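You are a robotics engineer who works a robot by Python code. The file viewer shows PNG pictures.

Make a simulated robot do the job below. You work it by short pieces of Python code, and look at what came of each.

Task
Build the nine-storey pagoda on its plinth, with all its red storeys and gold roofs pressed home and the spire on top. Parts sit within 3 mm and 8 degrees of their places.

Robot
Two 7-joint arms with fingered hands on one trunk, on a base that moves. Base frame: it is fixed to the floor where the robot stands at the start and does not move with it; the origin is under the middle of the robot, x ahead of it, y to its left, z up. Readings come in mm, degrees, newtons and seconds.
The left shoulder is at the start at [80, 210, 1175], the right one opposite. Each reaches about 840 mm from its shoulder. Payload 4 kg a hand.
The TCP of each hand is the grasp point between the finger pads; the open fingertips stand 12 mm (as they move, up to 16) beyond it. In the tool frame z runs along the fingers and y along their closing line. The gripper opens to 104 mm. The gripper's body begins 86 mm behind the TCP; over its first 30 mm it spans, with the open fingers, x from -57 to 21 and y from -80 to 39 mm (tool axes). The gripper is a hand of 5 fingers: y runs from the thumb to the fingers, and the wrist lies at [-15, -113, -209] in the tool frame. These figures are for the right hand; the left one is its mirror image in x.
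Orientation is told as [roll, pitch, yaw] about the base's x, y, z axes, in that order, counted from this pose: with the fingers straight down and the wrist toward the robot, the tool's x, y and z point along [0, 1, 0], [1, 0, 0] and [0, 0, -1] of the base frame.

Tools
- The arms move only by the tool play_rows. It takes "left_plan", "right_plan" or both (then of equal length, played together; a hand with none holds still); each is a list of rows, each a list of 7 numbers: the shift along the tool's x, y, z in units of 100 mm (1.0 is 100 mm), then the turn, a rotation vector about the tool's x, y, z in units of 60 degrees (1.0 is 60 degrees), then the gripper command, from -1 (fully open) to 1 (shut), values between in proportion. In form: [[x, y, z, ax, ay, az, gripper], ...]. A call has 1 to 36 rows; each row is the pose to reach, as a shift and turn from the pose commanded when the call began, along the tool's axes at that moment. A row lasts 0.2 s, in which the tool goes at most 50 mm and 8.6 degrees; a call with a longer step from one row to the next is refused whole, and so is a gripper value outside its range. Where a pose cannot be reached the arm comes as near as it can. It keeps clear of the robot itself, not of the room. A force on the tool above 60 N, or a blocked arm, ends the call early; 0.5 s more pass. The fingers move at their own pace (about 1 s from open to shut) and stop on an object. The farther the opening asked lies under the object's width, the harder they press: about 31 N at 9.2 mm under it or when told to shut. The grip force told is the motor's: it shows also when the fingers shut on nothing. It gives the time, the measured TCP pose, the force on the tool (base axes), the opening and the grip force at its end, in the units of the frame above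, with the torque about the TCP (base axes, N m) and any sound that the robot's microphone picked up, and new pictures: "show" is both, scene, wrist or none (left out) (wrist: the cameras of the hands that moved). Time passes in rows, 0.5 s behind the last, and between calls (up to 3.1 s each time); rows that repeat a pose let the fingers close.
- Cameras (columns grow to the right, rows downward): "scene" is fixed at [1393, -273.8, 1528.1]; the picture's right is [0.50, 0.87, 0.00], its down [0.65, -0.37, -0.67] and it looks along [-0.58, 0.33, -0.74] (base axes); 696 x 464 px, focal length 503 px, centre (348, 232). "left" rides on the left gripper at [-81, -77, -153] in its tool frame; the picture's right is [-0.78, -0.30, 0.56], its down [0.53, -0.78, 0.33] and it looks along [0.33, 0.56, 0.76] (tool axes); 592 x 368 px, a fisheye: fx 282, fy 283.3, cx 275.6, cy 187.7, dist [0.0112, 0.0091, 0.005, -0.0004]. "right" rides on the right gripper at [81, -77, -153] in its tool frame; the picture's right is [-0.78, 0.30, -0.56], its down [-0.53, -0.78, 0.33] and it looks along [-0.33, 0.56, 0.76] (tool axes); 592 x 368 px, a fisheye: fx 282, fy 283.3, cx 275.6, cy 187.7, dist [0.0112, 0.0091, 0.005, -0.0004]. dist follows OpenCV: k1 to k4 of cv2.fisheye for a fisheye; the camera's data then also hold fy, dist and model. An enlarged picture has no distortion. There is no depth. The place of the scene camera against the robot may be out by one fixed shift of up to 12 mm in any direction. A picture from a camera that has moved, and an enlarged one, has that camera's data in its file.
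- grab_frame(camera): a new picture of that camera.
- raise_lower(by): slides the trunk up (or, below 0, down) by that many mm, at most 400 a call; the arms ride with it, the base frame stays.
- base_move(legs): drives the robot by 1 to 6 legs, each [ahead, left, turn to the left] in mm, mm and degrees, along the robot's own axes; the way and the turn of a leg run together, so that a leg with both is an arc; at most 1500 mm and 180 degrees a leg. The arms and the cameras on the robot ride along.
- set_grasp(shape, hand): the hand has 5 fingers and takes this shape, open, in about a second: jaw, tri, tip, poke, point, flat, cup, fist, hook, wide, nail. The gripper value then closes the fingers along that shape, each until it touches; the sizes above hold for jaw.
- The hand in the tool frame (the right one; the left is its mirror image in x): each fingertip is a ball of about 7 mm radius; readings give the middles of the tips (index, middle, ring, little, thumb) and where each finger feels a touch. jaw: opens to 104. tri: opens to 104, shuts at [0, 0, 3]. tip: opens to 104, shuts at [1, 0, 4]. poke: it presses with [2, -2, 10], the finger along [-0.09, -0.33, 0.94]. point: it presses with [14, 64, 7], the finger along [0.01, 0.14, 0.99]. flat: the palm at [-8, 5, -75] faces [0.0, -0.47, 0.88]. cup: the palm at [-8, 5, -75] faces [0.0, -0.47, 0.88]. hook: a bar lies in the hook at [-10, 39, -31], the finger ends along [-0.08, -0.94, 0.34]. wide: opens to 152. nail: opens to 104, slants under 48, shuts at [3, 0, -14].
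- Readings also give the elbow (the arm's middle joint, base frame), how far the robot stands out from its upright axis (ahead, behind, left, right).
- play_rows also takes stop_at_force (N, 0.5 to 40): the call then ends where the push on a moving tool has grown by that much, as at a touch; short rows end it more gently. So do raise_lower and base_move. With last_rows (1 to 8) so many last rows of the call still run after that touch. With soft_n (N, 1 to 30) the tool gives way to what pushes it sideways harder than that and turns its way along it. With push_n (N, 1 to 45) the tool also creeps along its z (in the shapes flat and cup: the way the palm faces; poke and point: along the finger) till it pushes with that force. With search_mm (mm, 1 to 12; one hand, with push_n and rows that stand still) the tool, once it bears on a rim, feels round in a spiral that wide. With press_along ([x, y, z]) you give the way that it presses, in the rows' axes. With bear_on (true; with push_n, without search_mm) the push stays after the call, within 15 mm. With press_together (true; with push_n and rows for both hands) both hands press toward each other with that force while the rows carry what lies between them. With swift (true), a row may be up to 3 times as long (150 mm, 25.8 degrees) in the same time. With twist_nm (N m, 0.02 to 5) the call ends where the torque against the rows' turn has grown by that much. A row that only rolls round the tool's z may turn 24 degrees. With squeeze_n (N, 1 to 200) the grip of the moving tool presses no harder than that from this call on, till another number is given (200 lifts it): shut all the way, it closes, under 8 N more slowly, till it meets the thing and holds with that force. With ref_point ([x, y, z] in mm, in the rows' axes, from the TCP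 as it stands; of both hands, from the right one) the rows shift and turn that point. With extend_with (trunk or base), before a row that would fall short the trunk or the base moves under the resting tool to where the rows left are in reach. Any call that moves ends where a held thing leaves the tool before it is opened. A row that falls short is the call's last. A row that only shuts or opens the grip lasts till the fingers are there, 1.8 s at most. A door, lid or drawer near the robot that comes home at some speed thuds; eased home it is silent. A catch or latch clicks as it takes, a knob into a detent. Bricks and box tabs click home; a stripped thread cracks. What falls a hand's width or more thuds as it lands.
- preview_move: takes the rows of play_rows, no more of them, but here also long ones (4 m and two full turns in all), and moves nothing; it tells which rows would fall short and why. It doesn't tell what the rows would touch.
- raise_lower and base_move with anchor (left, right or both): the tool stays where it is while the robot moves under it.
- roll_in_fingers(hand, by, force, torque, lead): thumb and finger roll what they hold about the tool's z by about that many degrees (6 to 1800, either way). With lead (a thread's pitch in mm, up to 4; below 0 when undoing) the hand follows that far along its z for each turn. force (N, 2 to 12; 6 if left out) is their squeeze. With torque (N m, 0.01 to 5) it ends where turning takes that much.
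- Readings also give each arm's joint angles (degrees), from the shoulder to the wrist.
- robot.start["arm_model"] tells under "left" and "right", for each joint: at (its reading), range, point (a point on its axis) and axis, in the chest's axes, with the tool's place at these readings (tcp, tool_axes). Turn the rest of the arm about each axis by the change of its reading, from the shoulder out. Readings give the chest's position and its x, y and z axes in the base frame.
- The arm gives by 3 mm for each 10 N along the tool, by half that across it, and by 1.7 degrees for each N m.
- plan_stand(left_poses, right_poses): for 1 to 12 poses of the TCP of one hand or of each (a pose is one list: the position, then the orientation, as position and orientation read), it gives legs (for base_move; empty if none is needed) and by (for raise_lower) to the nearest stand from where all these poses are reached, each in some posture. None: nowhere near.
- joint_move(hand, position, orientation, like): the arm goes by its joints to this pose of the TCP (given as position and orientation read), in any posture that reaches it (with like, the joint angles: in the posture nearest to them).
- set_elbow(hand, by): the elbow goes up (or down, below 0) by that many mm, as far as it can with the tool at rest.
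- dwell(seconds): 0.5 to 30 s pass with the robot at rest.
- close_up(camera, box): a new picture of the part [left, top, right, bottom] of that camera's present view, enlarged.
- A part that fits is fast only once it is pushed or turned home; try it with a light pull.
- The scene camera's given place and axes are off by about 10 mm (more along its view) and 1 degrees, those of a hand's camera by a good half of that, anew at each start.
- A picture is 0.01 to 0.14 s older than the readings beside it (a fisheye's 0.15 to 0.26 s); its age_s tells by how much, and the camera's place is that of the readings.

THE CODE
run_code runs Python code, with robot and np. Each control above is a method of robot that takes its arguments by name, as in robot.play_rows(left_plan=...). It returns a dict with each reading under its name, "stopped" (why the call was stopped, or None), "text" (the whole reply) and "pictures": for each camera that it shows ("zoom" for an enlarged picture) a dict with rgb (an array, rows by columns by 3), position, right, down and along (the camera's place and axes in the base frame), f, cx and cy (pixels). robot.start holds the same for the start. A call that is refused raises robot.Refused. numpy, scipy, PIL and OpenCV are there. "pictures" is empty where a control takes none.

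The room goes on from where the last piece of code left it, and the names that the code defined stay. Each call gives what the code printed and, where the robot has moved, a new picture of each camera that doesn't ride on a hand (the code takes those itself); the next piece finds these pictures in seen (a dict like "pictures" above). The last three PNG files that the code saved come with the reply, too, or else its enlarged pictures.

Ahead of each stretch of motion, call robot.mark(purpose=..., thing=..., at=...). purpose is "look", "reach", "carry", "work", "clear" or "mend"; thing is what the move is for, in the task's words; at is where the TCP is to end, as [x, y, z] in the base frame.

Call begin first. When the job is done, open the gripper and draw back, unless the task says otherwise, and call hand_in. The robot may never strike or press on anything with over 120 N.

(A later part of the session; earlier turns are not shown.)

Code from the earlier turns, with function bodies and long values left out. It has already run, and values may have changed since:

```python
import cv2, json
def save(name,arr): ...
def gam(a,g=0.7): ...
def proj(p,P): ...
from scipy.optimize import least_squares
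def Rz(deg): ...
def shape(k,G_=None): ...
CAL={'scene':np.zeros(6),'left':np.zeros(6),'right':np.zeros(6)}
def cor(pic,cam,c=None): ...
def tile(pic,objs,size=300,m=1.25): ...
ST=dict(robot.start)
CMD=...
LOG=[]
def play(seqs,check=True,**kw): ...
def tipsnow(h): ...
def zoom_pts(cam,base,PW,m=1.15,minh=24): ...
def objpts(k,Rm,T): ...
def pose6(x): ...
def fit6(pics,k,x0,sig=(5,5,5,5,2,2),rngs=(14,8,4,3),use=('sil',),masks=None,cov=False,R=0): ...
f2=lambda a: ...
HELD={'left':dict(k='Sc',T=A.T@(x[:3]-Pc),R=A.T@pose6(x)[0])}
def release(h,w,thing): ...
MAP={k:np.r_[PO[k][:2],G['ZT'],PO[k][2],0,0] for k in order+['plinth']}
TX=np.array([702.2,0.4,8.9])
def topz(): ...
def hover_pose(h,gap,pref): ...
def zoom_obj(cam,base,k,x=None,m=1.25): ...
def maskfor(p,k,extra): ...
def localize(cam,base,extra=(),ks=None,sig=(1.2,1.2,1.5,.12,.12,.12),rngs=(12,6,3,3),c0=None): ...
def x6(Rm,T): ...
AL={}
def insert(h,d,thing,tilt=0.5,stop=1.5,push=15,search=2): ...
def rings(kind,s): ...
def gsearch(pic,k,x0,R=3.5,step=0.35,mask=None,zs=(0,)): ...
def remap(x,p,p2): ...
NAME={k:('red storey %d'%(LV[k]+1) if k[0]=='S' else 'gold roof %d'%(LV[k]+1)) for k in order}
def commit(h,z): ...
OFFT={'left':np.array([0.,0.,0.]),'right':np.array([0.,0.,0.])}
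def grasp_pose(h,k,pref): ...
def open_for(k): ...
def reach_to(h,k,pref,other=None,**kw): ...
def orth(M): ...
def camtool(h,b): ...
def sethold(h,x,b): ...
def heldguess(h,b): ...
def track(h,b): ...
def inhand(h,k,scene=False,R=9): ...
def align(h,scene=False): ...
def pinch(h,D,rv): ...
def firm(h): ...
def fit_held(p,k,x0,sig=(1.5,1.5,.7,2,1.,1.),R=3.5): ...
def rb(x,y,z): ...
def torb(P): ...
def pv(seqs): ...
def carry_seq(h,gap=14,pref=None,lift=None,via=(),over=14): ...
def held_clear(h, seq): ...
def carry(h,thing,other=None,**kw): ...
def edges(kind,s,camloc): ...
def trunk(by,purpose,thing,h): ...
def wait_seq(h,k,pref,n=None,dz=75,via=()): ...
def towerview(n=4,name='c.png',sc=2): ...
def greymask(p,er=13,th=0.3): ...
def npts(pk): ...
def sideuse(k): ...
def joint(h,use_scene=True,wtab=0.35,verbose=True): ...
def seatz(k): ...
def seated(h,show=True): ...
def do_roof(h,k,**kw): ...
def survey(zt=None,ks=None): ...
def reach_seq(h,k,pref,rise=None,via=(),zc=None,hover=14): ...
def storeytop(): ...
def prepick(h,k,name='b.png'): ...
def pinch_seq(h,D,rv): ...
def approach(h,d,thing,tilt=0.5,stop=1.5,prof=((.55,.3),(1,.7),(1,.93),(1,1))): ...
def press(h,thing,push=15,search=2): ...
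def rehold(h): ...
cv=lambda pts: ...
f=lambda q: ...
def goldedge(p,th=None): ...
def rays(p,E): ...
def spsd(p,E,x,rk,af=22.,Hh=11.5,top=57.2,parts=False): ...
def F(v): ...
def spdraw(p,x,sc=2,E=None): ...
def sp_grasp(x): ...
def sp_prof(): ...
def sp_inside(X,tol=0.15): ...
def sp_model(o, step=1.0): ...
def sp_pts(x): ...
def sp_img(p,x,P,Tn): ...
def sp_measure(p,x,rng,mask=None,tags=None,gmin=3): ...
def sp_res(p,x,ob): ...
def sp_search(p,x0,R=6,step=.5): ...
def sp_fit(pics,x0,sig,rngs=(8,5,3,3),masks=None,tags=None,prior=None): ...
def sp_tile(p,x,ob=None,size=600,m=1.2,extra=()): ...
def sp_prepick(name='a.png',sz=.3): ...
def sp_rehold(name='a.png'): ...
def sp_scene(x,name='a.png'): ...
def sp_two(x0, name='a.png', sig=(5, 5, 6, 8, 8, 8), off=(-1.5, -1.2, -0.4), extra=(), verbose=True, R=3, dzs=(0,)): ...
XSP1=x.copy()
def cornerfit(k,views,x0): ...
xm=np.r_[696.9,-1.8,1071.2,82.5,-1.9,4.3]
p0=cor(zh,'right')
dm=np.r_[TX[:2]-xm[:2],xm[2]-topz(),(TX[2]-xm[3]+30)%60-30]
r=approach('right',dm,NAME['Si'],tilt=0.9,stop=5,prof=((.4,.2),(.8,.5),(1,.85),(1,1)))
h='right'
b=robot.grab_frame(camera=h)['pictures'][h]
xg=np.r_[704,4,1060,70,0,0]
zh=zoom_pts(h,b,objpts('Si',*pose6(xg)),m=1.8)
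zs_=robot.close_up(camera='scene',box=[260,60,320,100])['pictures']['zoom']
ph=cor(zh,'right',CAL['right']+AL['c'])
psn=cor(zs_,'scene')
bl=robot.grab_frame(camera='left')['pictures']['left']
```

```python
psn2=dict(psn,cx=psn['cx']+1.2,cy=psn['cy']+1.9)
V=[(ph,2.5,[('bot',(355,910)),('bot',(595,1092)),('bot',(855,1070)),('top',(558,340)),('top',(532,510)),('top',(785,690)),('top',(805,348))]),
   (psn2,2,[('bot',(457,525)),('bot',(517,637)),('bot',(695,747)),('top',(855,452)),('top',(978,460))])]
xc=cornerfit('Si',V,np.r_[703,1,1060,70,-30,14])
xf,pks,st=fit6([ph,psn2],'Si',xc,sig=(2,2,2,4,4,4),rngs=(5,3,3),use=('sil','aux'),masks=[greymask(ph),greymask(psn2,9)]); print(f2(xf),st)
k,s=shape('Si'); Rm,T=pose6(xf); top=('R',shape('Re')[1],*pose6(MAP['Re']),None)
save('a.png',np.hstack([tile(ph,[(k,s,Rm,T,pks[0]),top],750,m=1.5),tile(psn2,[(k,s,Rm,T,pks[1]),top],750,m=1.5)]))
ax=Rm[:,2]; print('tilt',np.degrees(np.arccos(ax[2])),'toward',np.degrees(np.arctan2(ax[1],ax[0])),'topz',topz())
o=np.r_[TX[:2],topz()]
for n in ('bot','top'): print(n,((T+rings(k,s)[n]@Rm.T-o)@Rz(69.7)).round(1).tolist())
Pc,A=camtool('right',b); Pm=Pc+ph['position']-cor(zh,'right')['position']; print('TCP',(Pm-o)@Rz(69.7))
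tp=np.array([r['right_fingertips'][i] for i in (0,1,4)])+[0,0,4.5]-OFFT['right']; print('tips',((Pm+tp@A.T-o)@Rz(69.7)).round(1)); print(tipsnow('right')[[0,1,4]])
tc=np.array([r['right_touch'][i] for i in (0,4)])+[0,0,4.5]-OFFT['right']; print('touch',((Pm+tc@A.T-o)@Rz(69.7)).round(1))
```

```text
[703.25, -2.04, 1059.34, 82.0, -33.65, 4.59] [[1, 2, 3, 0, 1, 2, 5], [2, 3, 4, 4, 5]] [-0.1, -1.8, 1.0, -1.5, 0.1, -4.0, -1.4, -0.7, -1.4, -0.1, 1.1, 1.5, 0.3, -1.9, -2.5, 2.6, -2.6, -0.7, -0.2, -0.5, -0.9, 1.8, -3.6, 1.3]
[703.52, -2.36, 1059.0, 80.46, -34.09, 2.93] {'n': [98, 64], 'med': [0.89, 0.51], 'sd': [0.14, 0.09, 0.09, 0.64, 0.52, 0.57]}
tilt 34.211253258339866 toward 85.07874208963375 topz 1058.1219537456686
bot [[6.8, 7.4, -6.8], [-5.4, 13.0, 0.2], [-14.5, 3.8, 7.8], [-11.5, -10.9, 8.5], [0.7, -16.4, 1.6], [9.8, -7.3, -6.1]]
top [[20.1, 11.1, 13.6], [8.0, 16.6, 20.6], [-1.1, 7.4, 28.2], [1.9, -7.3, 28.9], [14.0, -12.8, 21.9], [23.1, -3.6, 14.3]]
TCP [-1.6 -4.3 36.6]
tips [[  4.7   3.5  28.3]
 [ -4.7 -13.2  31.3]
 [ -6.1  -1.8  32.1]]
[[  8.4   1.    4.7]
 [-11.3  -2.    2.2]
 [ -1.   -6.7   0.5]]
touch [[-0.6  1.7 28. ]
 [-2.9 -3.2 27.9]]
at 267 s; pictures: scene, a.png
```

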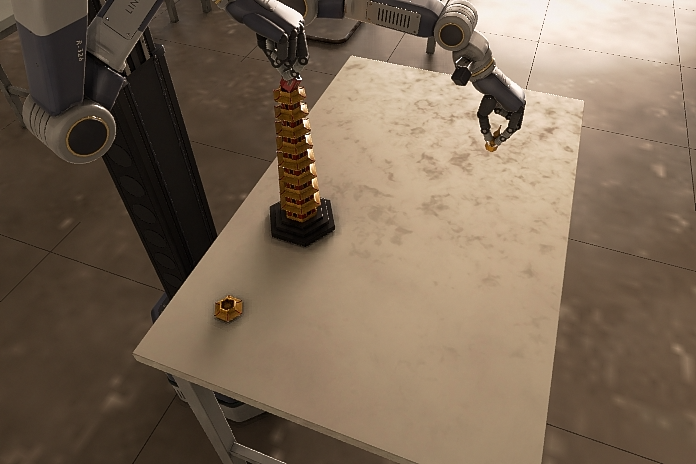

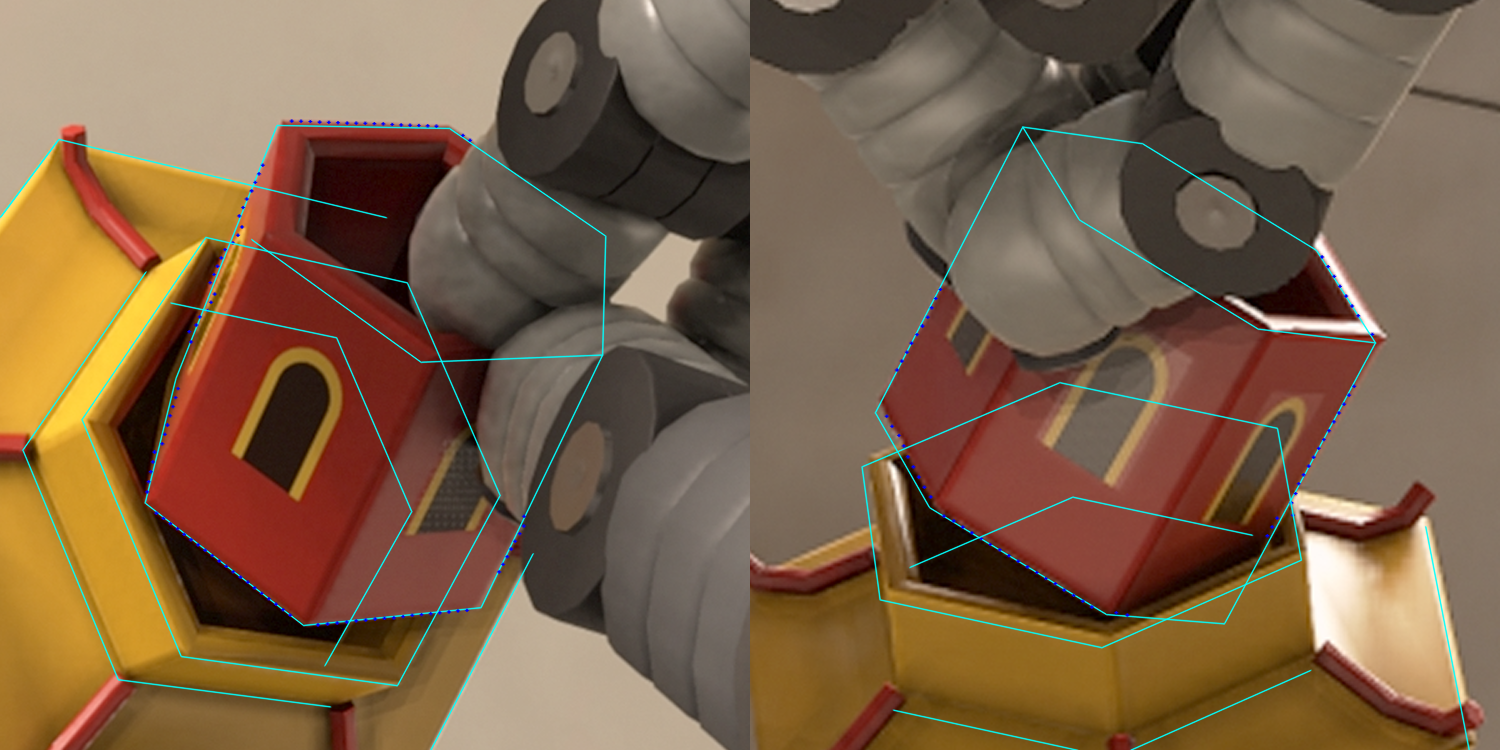

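```python
XSI=xf.copy()
b_,p,pz,ms,xa,xb=sp_two(XSP1)
save('b.png',np.hstack([sp_tile(p,xa,None,600,m=1.6),sp_tile(pz,xb,None,600,m=1.6)]))
for t in LOG[-40:]:
    L=[l for l in t.split('\n') if 'first touch' in l or 'heard' in l]
    if L: print(t.split('\n')[0],L)
```

```text
hand [842.03, 376.27, 875.97, 63.62, -7.41, 4.05] {'n': [141], 'med': [0.57], 'sd': [0.11, 0.38, 0.79, 1.32, 0.55, 0.16]}
scene [840.38, 378.06, 871.1, 65.24, -9.33, 3.64] {'n': [159], 'med': [0.45], 'sd': [0.2, 0.25, 0.1, 2.04, 0.67, 0.47]}
time: 131.0 ['the left tool went since the first touch: [-0.8, -0.5, -8.1]', 'heard: snap']
time: 151.8 ['the left tool went since the first touch: [0.9, 0.1, -0.2]', 'heard: snap']
time: 167.7 ['the right tool went since the first touch: [0.2, 0.9, -0.3]', 'heard: snap']
time: 181.4 ['the right tool went since the first touch: [0.8, 0.8, -0.1]', 'heard: snap']
time: 195.2 ['the right tool went since the first touch: [1.3, 0.7, -0.2]', 'heard: snap']
time: 211.1 ['the left tool went since the first touch: [1.2, 0.7, -0.4]', 'heard: snap']
time: 236.2 ['the right tool went since the first touch: [0.9, 0.9, -0.3]', 'heard: snap']
time: 245.0 ['the left tool went since the first touch: [2.1, 0.5, -0.4]', 'heard: snap']
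at 267 s; pictures: b.png
```

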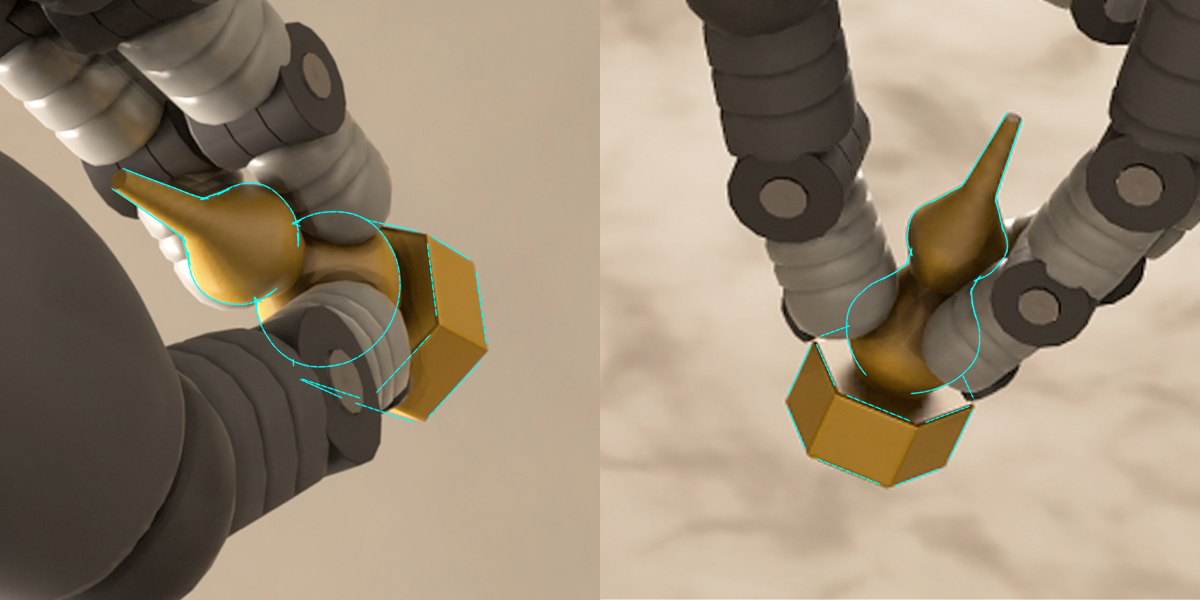

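```python
P,A,w=CMD['right']
robot.mark(purpose='mend',thing=NAME['Si'],at=(P+[0,0,1.5]).tolist())
r=play({'right':[(P+[0,0,1.5],A,11)]})
```

```text
t 267.3 stopped None []
  right [705.7, -2.6, 1094.3] [-1.4, -3.8, 50.4] cmd [ 706.5    1.7 1094.4] F [0.5, 0.5, -0.7] T [0.0, 0.03, -0.01] w 6.8 gf 0.0 tips [[11.1, 8.1, 3.2], [-9.0, 3.3, 1.1], [1.3, -5.8, 0.1]] q [-37.1, -9.1, -33.9, 132.2, -40.2, -98.1, 42.8] elb [698.0, -333.4, 1112.2]
  | left_touch: [[-5.6, 6.1, 5.7], [4.8, 6.4, 11.4], -, -, [-1.3, -6.4, 5.2]]
  | right joints allow a turn about the tool's z of: [20.0, -100.0]
at 267 s; pictures: scene
```

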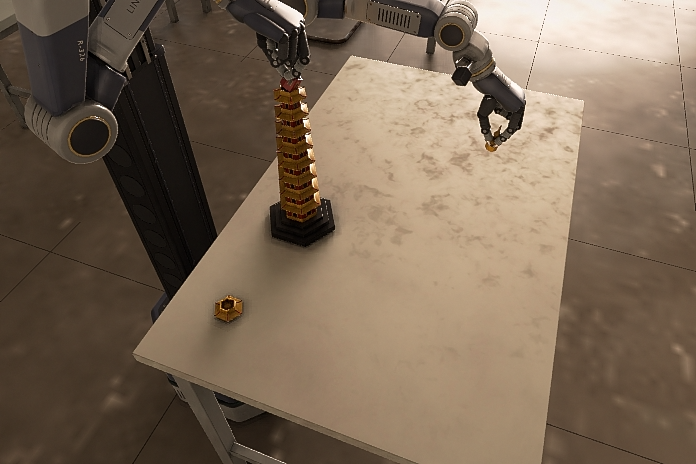

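```python
def look2(xg=np.r_[704,3,1060,70,0,0],h='right',box=[260,60,320,100]):
    global b,zh,zs_,ph,psn2
    b=robot.grab_frame(camera=h)['pictures'][h]
    zh=zoom_pts(h,b,objpts('Si',*pose6(xg)),m=1.8); zs_=robot.close_up(camera='scene',box=box)['pictures']['zoom']
    ph=cor(zh,h,CAL[h]+AL['c']); psn2=cor(zs_,'scene')
    save('a.png',cv2.resize(gam(zh['rgb']),None,fx=2,fy=2,interpolation=cv2.INTER_CUBIC)); save('b.png',cv2.resize(gam(zs_['rgb']),None,fx=2,fy=2,interpolation=cv2.INTER_CUBIC))
look2()
```

```text
at 267 s; pictures: a.png, b.png
```

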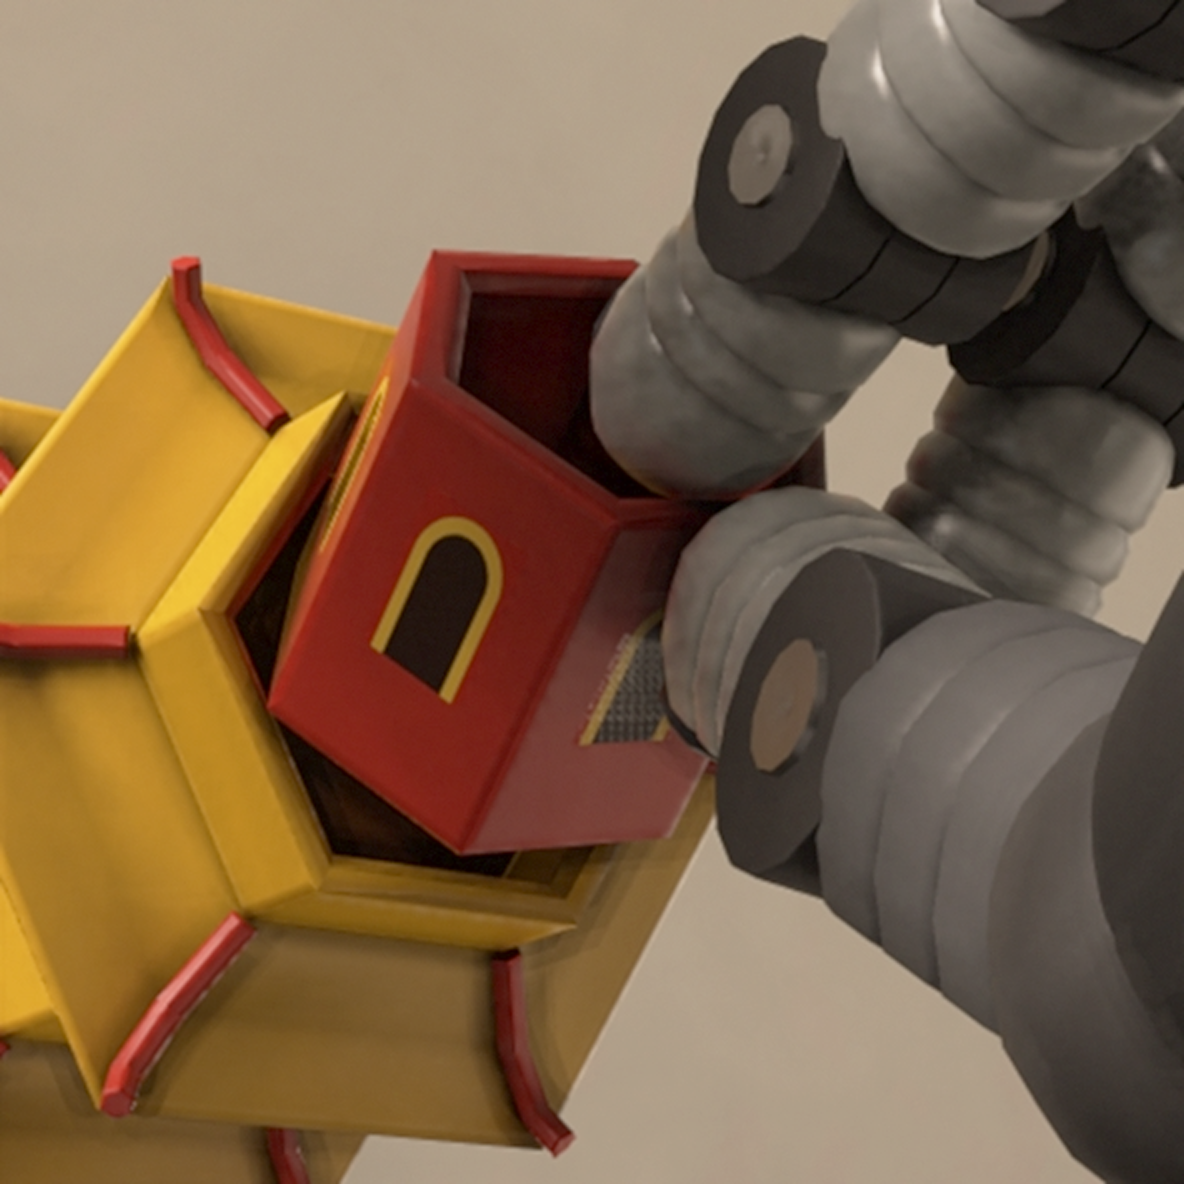

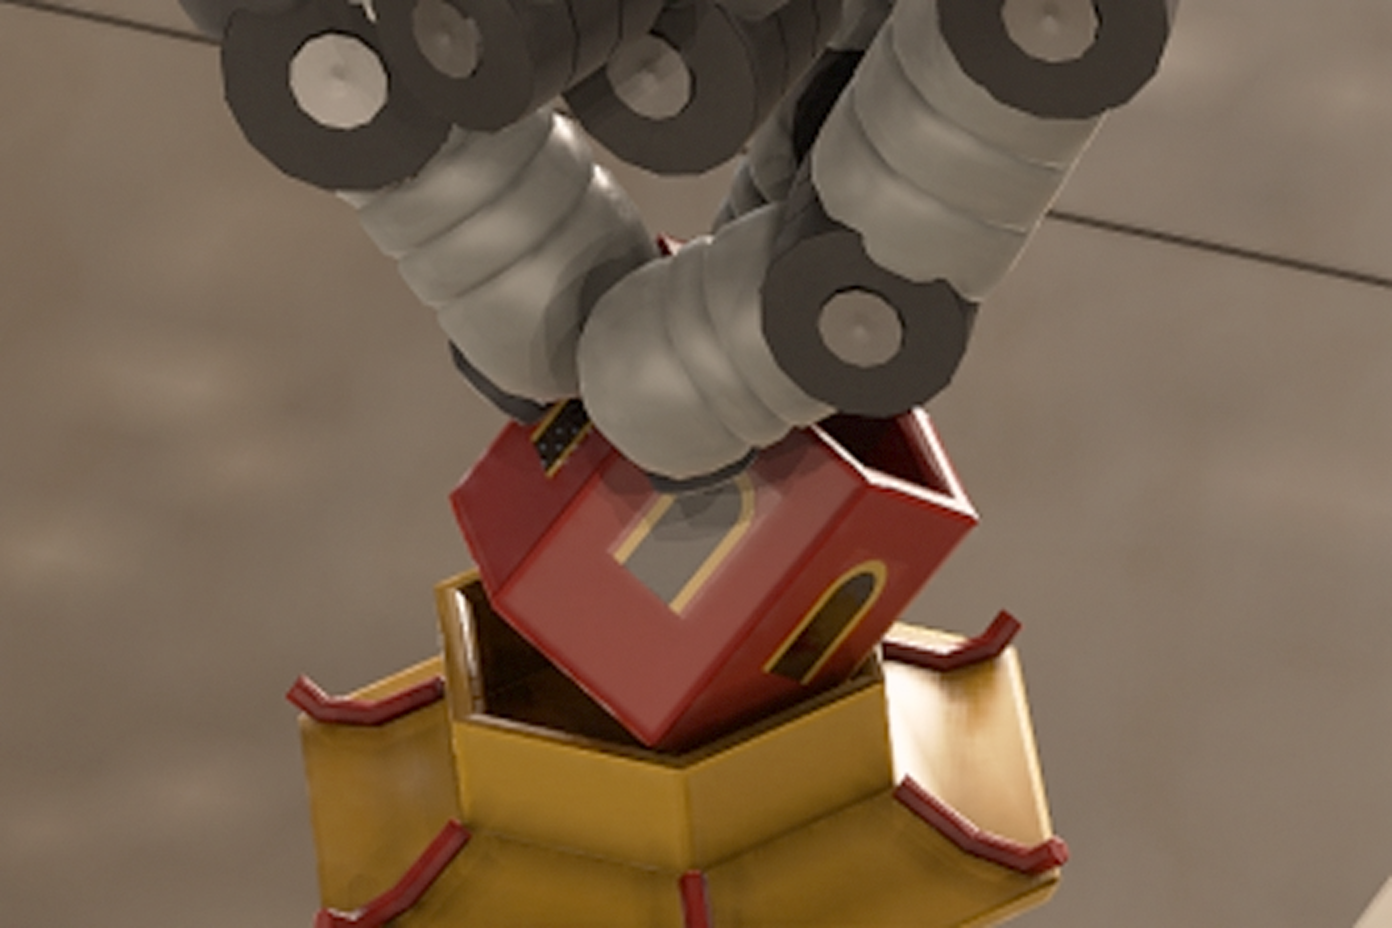

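```python
look2(); print(b['age_s'],zs_['age_s']); print(robot.grab_frame(camera='scene')['text'])
```

```text
0.236 0.107
taken
at 267 s; pictures: a.png, b.png
```

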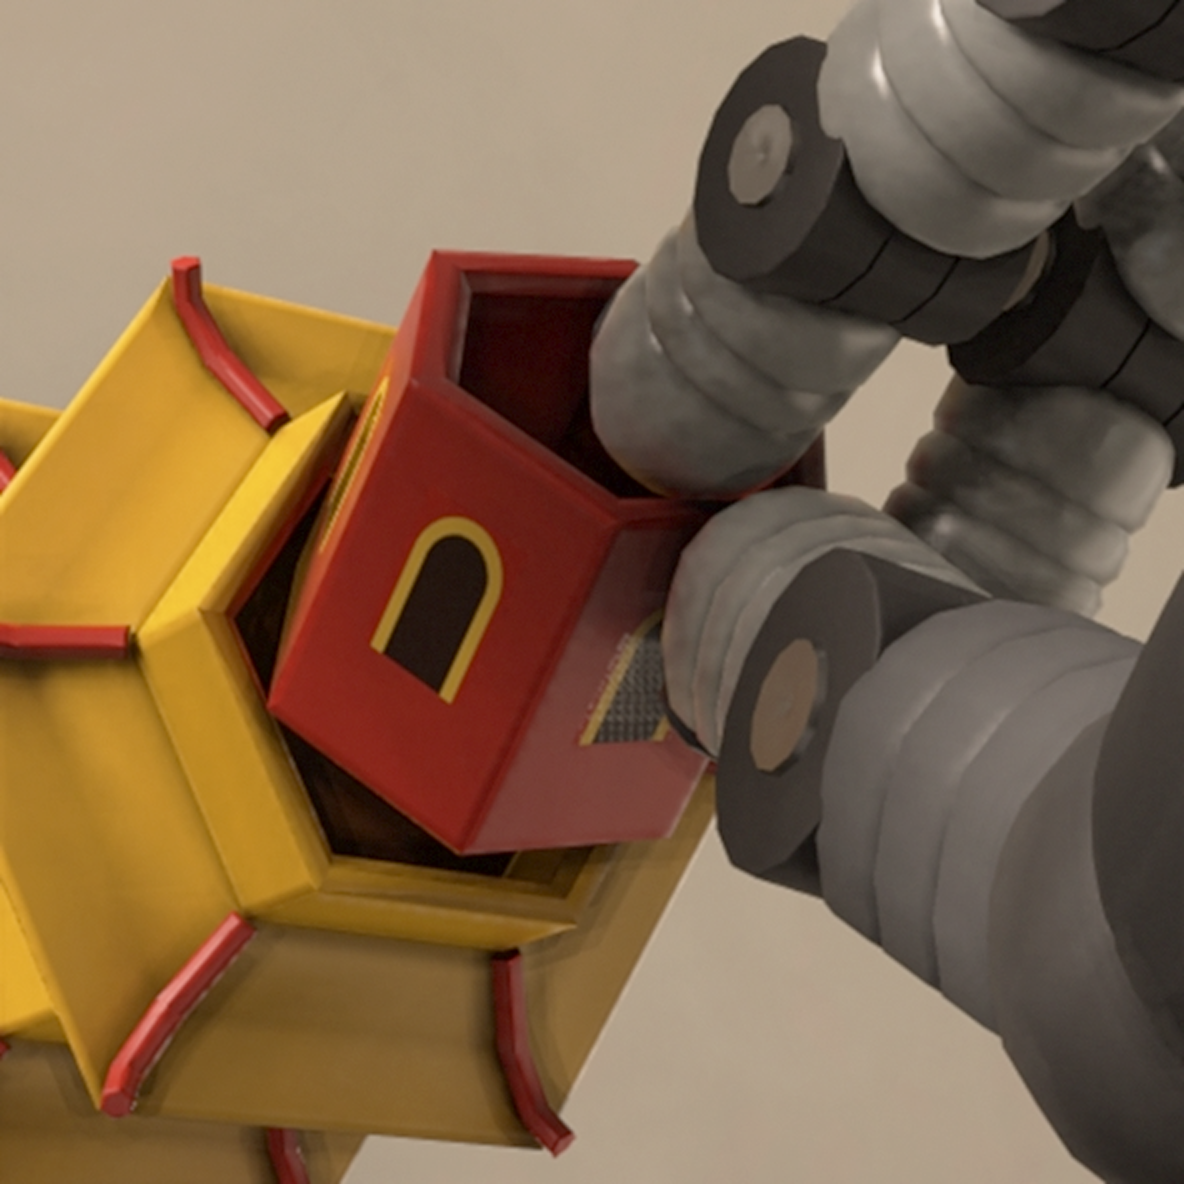

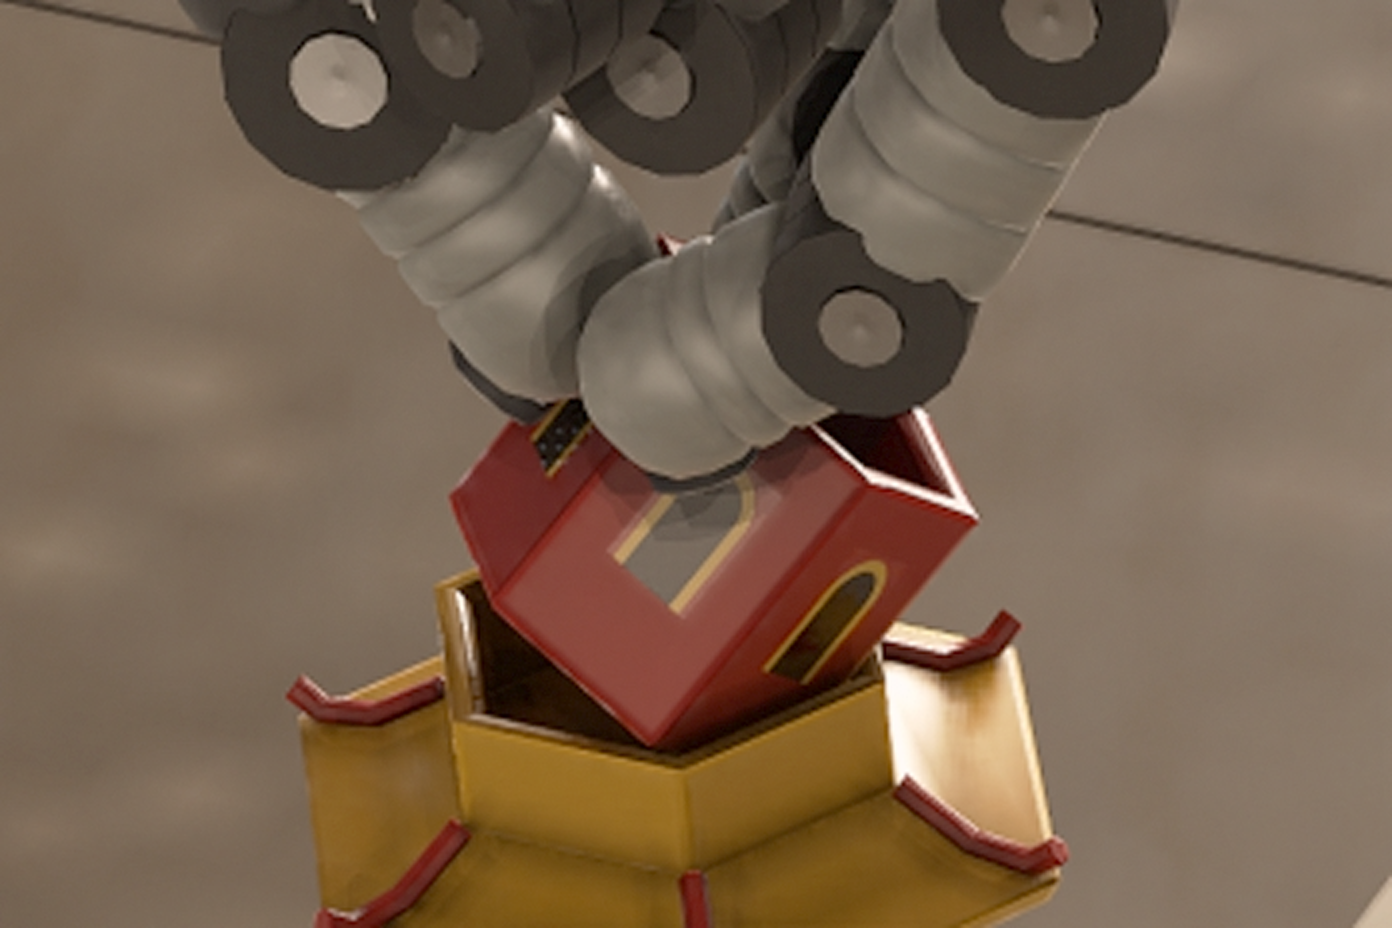

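```python
def cornerfit2(k,views,x0,sig):
    kind,s=shape(k); rg=rings(kind,s); x0=np.array(x0,float)
    def f(x):
        Rm,T=pose6(x); return np.concatenate([proj(p,T+Rm@rg[n][i])[0]-((np.array(uv)+.5)/sc-.5) for (p,sc,L) in views for (n,i,uv) in L]+[(x-x0)/sig])
    r=least_squares(f,x0,loss='soft_l1'); print(f2(r.x),r.fun.round(1).tolist()); return r.x
def sockframe(x,k='Si'):
    Rm,T=pose6(x); ax=Rm[:,2]; print('tilt',round(np.degrees(np.arccos(ax[2])),1),'toward',round(np.degrees(np.arctan2(ax[1],ax[0])),1))
    o=np.r_[TX[:2],topz()]
    for n in ('bot','top'): print(n,((T+rings(*shape(k))[n]@Rm.T-o)@Rz(69.7)).round(1).tolist())
    print('com',((T+ax*12.3-o)@Rz(69.7)).round(1))
xe_,_,st=fit6([psn2],'Re',MAP['Re'],sig=(3,3,.02,3,.02,.02),rngs=(6,4,3),use=('sil','any'),masks=[maskfor(psn2,'Re',[('Si',XSI)])|greymask(psn2,7)]); print('Re',f2(xe_),st)
V=[(psn2,2,[('bot',2,(450,497)),('bot',3,(495,600)),('bot',4,(655,747)),('top',4,(865,482)),('top',5,(978,518)),('top',2,(660,236))])]
xc=cornerfit2('Si',V,XSI+[0,-2,1,0,-9,0],np.array([1.,2,2,10,10,10])); sockframe(xc)
xf,pks,st=fit6([psn2],'Si',xc,sig=(1,2,2,4,4,4),rngs=(5,3,3),use=('sil','aux'),masks=[greymask(psn2,9)]); print(f2(xf),st); sockframe(xf)
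k,s=shape('Si'); top=('R',shape('Re')[1],*pose6(MAP['Re']),None)
save('a.png',tile(psn2,[(k,s,*pose6(xf),pks[0]),top],900,m=1.6)); print(tipsnow('right')[[0,1,4]])
```

```text
Re [702.28, 0.6, 1038.04, 9.64, -0.0, 0.0] {'n': [38], 'med': [0.34], 'sd': [0.3, 0.13, 0.02, 0.54, 0.02, 0.02]}
[703.67, -3.72, 1059.96, 76.8, -43.02, 8.35] [0.6, -0.1, -0.4, 0.3, 0.6, -2.1, 0.2, 0.2, -0.0, 1.8, -1.8, -0.3, 0.1, 0.3, -0.0, -0.4, 0.0, 0.5]
tilt 43.8 toward 79.0
bot [[4.8, 6.1, -7.4], [-5.6, 12.5, 1.4], [-13.9, 4.1, 10.6], [-11.9, -10.8, 11.0], [-1.6, -17.2, 2.2], [6.8, -8.8, -7.0]]
top [[21.6, 8.9, 10.4], [11.3, 15.3, 19.2], [2.9, 6.8, 28.4], [4.9, -8.1, 28.8], [15.3, -14.5, 20.0], [23.6, -6.0, 10.8]]
com [ 4.8 -1.  10.7]
[703.5, -4.1, 1059.56, 75.08, -42.69, 8.23] {'n': [62], 'med': [0.43], 'sd': [0.92, 0.41, 0.62, 2.11, 0.69, 0.87]}
tilt 43.5 toward 79.1
bot [[4.6, 5.8, -7.9], [-5.7, 12.6, 0.7], [-14.3, 4.5, 10.0], [-12.6, -10.4, 10.7], [-2.3, -17.2, 2.2], [6.3, -9.1, -7.1]]
top [[21.3, 8.5, 10.0], [11.1, 15.3, 18.6], [2.5, 7.3, 27.9], [4.2, -7.7, 28.6], [14.4, -14.5, 20.0], [23.0, -6.4, 10.8]]
com [ 4.4 -0.9 10.4]
[[  8.7   6.    4.5]
 [-11.    3.    2. ]
 [ -0.7  -9.5   0.8]]
at 267 s; pictures: scene, a.png
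```

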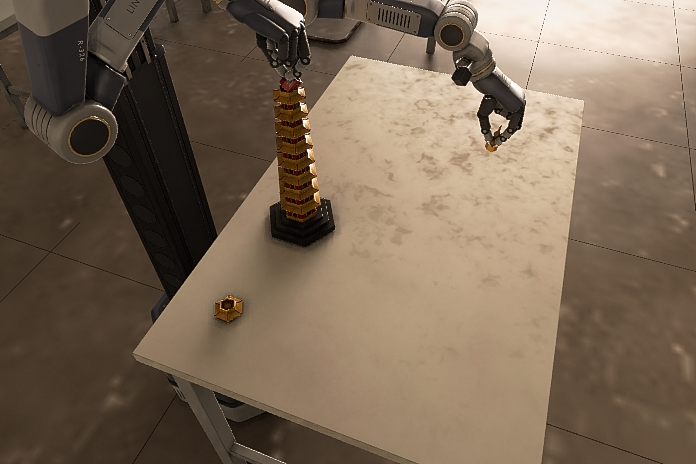

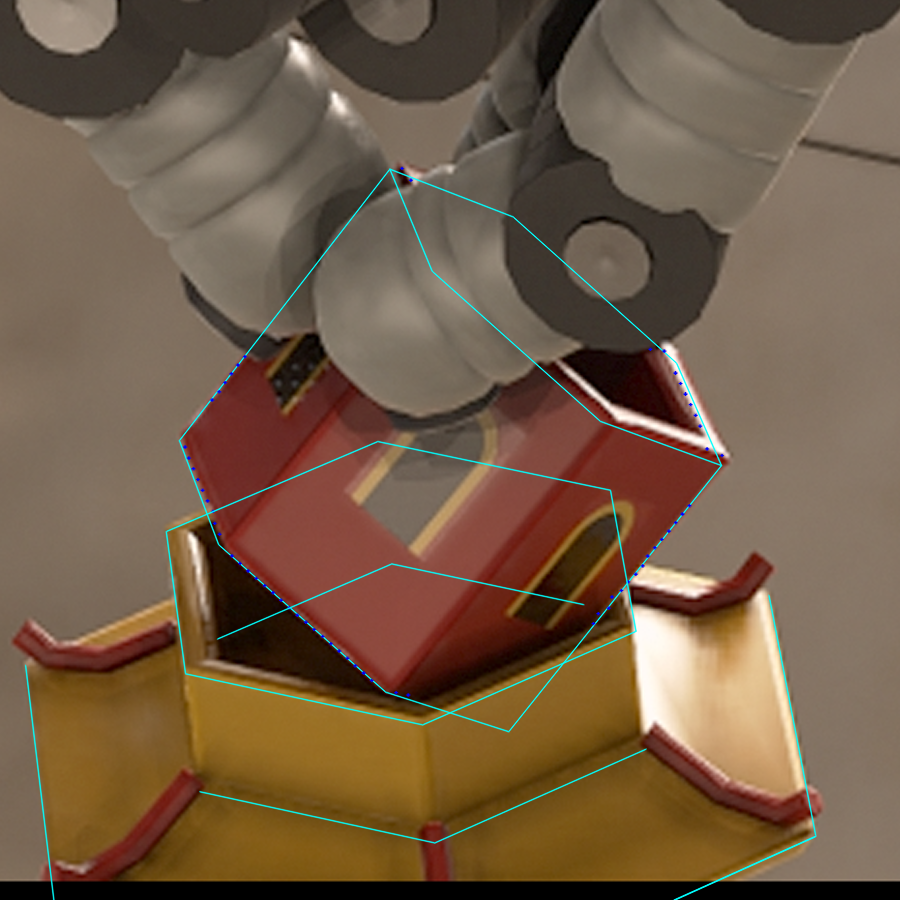

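```python
XSI=xf.copy()
def tipsworld(h='right'):
    Pc,A=camtool(h,b); Pm=Pc+ph['position']-cor(zh,h)['position']
    tp=np.array([ST[h+'_fingertips'][i] for i in (0,1,4)])+[0,0,4.5]-OFFT[h]; return Pm+tp@A.T
def circ(im,p,P,sc,rad=7.2):
    for q in P:
        uv=(proj(p,q)[0]+.5)*sc; d=np.linalg.norm(q-p['position']); cv2.circle(im,tuple(uv.astype(int).tolist()),int(p['f']*rad/d*sc),(0,255,0),1,cv2.LINE_AA)
    return im
o=np.r_[TX[:2],topz()]; TW=tipsworld(); print(((TW-o)@Rz(69.7)).round(1))
TW2=CMD['right'][0]+tipsnow('right')[[0,1,4]]@CMD['right'][1].T-[0,0,4.5]; print(((TW2-o)@Rz(69.7)).round(1))
a=circ(cv2.resize(gam(zh['rgb']),None,fx=1.5,fy=1.5,interpolation=cv2.INTER_CUBIC),ph,TW,1.5); c=circ(cv2.resize(gam(zs_['rgb']),None,fx=888/464,fy=888/464,interpolation=cv2.INTER_CUBIC),psn2,TW,888/464)
save('a.png',np.hstack([a,c[:,250:1100]]))
```

```text
[[  8.8   3.2  30. ]
 [ -2.5 -14.1  32.3]
 [ -7.7  -1.3  32.4]]
[[ 11.3   2.8  27.4]
 [  1.7 -14.6  30.4]
 [ -6.6  -0.6  30.4]]
at 267 s; pictures: scene, a.png
```

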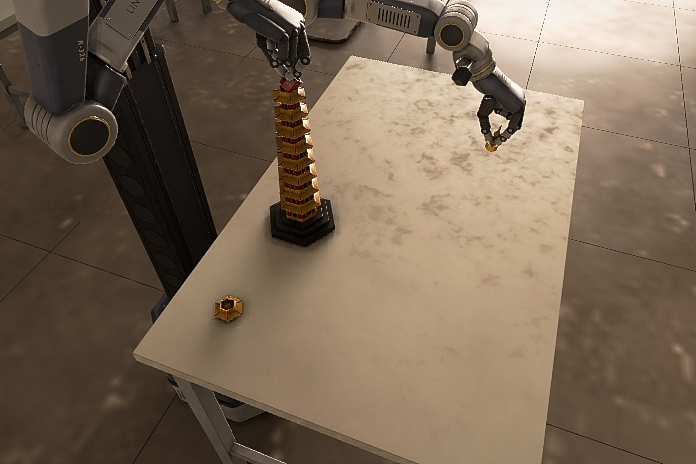

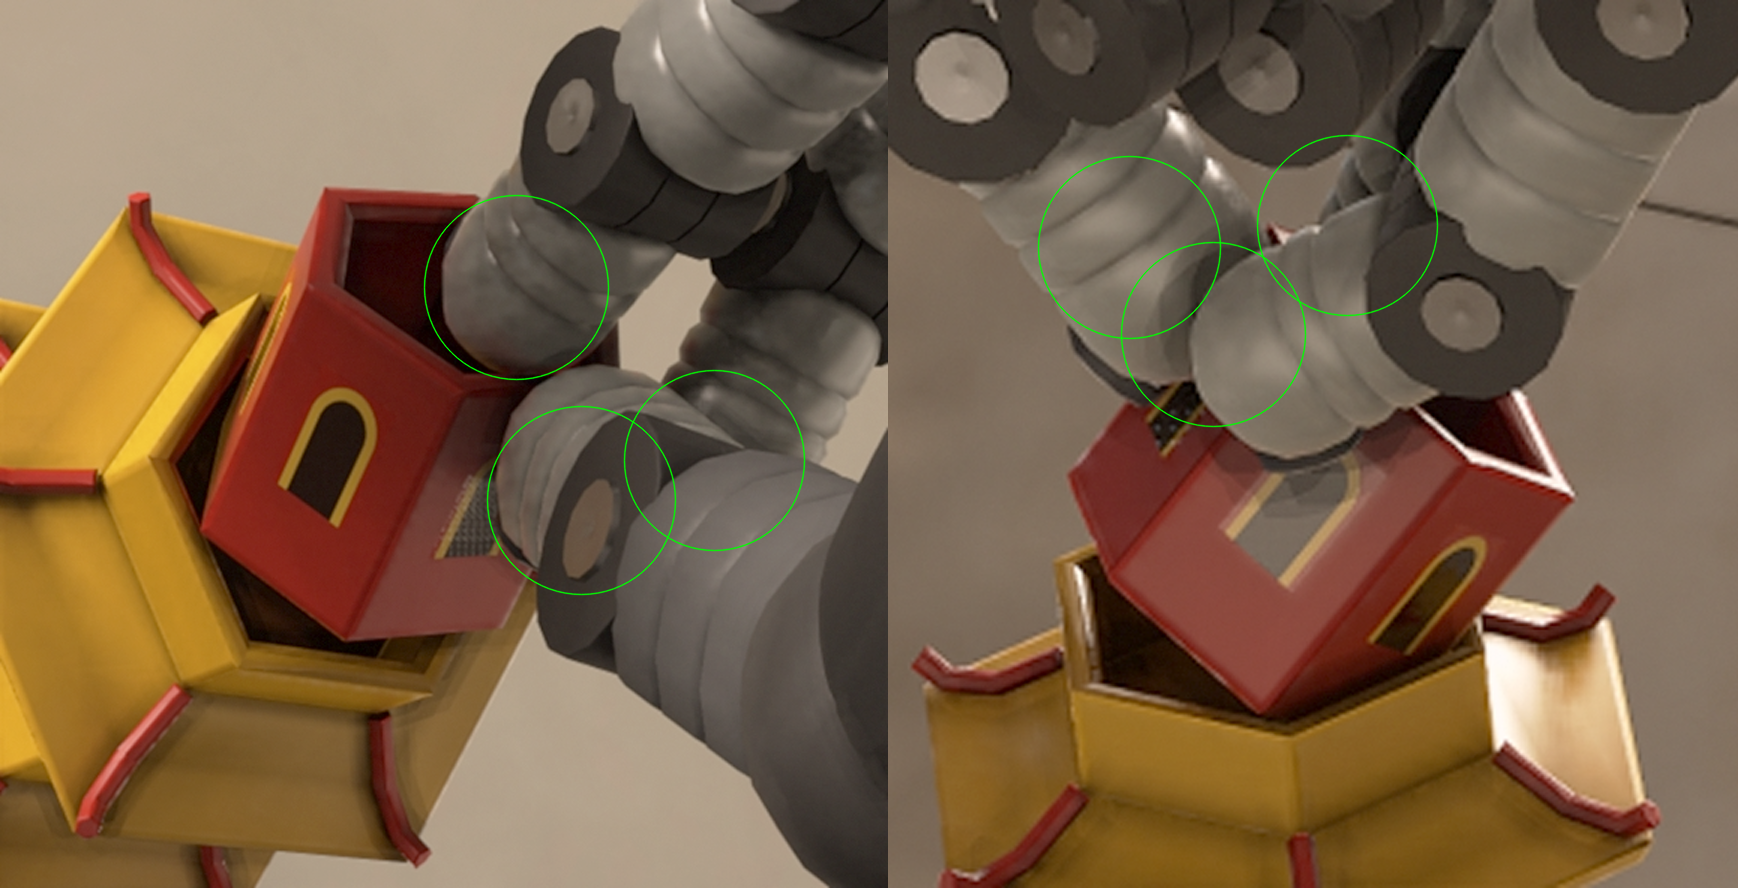

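```python
P,A,w=CMD['right']; RS=Rz(69.7); D=RS@np.array([-10.5,-0.5,-1.5])
robot.mark(purpose='mend',thing=NAME['Si'],at=(P+D).tolist())
r=play({'right':[(P+D*f,A,17) for f in (.35,.7,1,1)]},stop_at_force=2)
```

```text
t 268.8 stopped None []
  right [702.4, -10.9, 1092.2] [-1.4, -3.8, 50.4] cmd [ 703.3   -8.3 1092.9] F [-0.2, 0.0, 0.1] T [0.01, 0.01, 0.0] w 16.8 gf 0.0 tips [[9.5, 14.8, 4.7], [-9.6, 14.9, 3.7], [0.3, -16.4, 2.9]] q [-38.1, -11.7, -34.5, 133.3, -42.2, -97.5, 43.8] elb [693.8, -345.8, 1111.6]
  | left_touch: [[-5.8, 6.1, 6.1], [4.5, 7.0, 10.7], -, -, [-1.6, -6.0, 5.5]]
  | right joints allow a turn about the tool's z of: [20.0, -100.0]
at 269 s; pictures: scene
```

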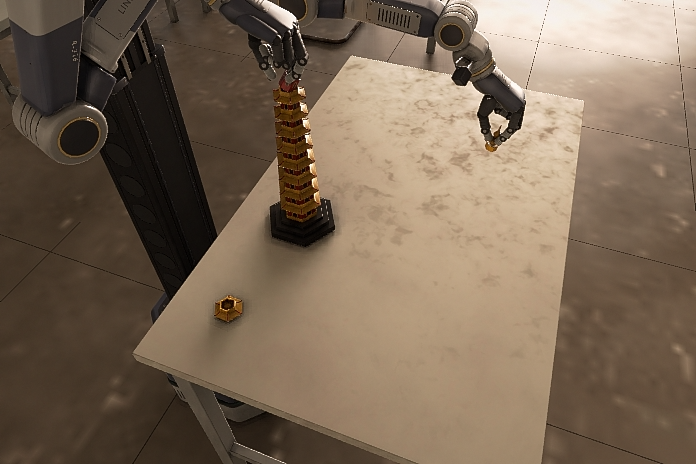

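```python
look2()
```

```text
at 269 s; pictures: a.png, b.png
```

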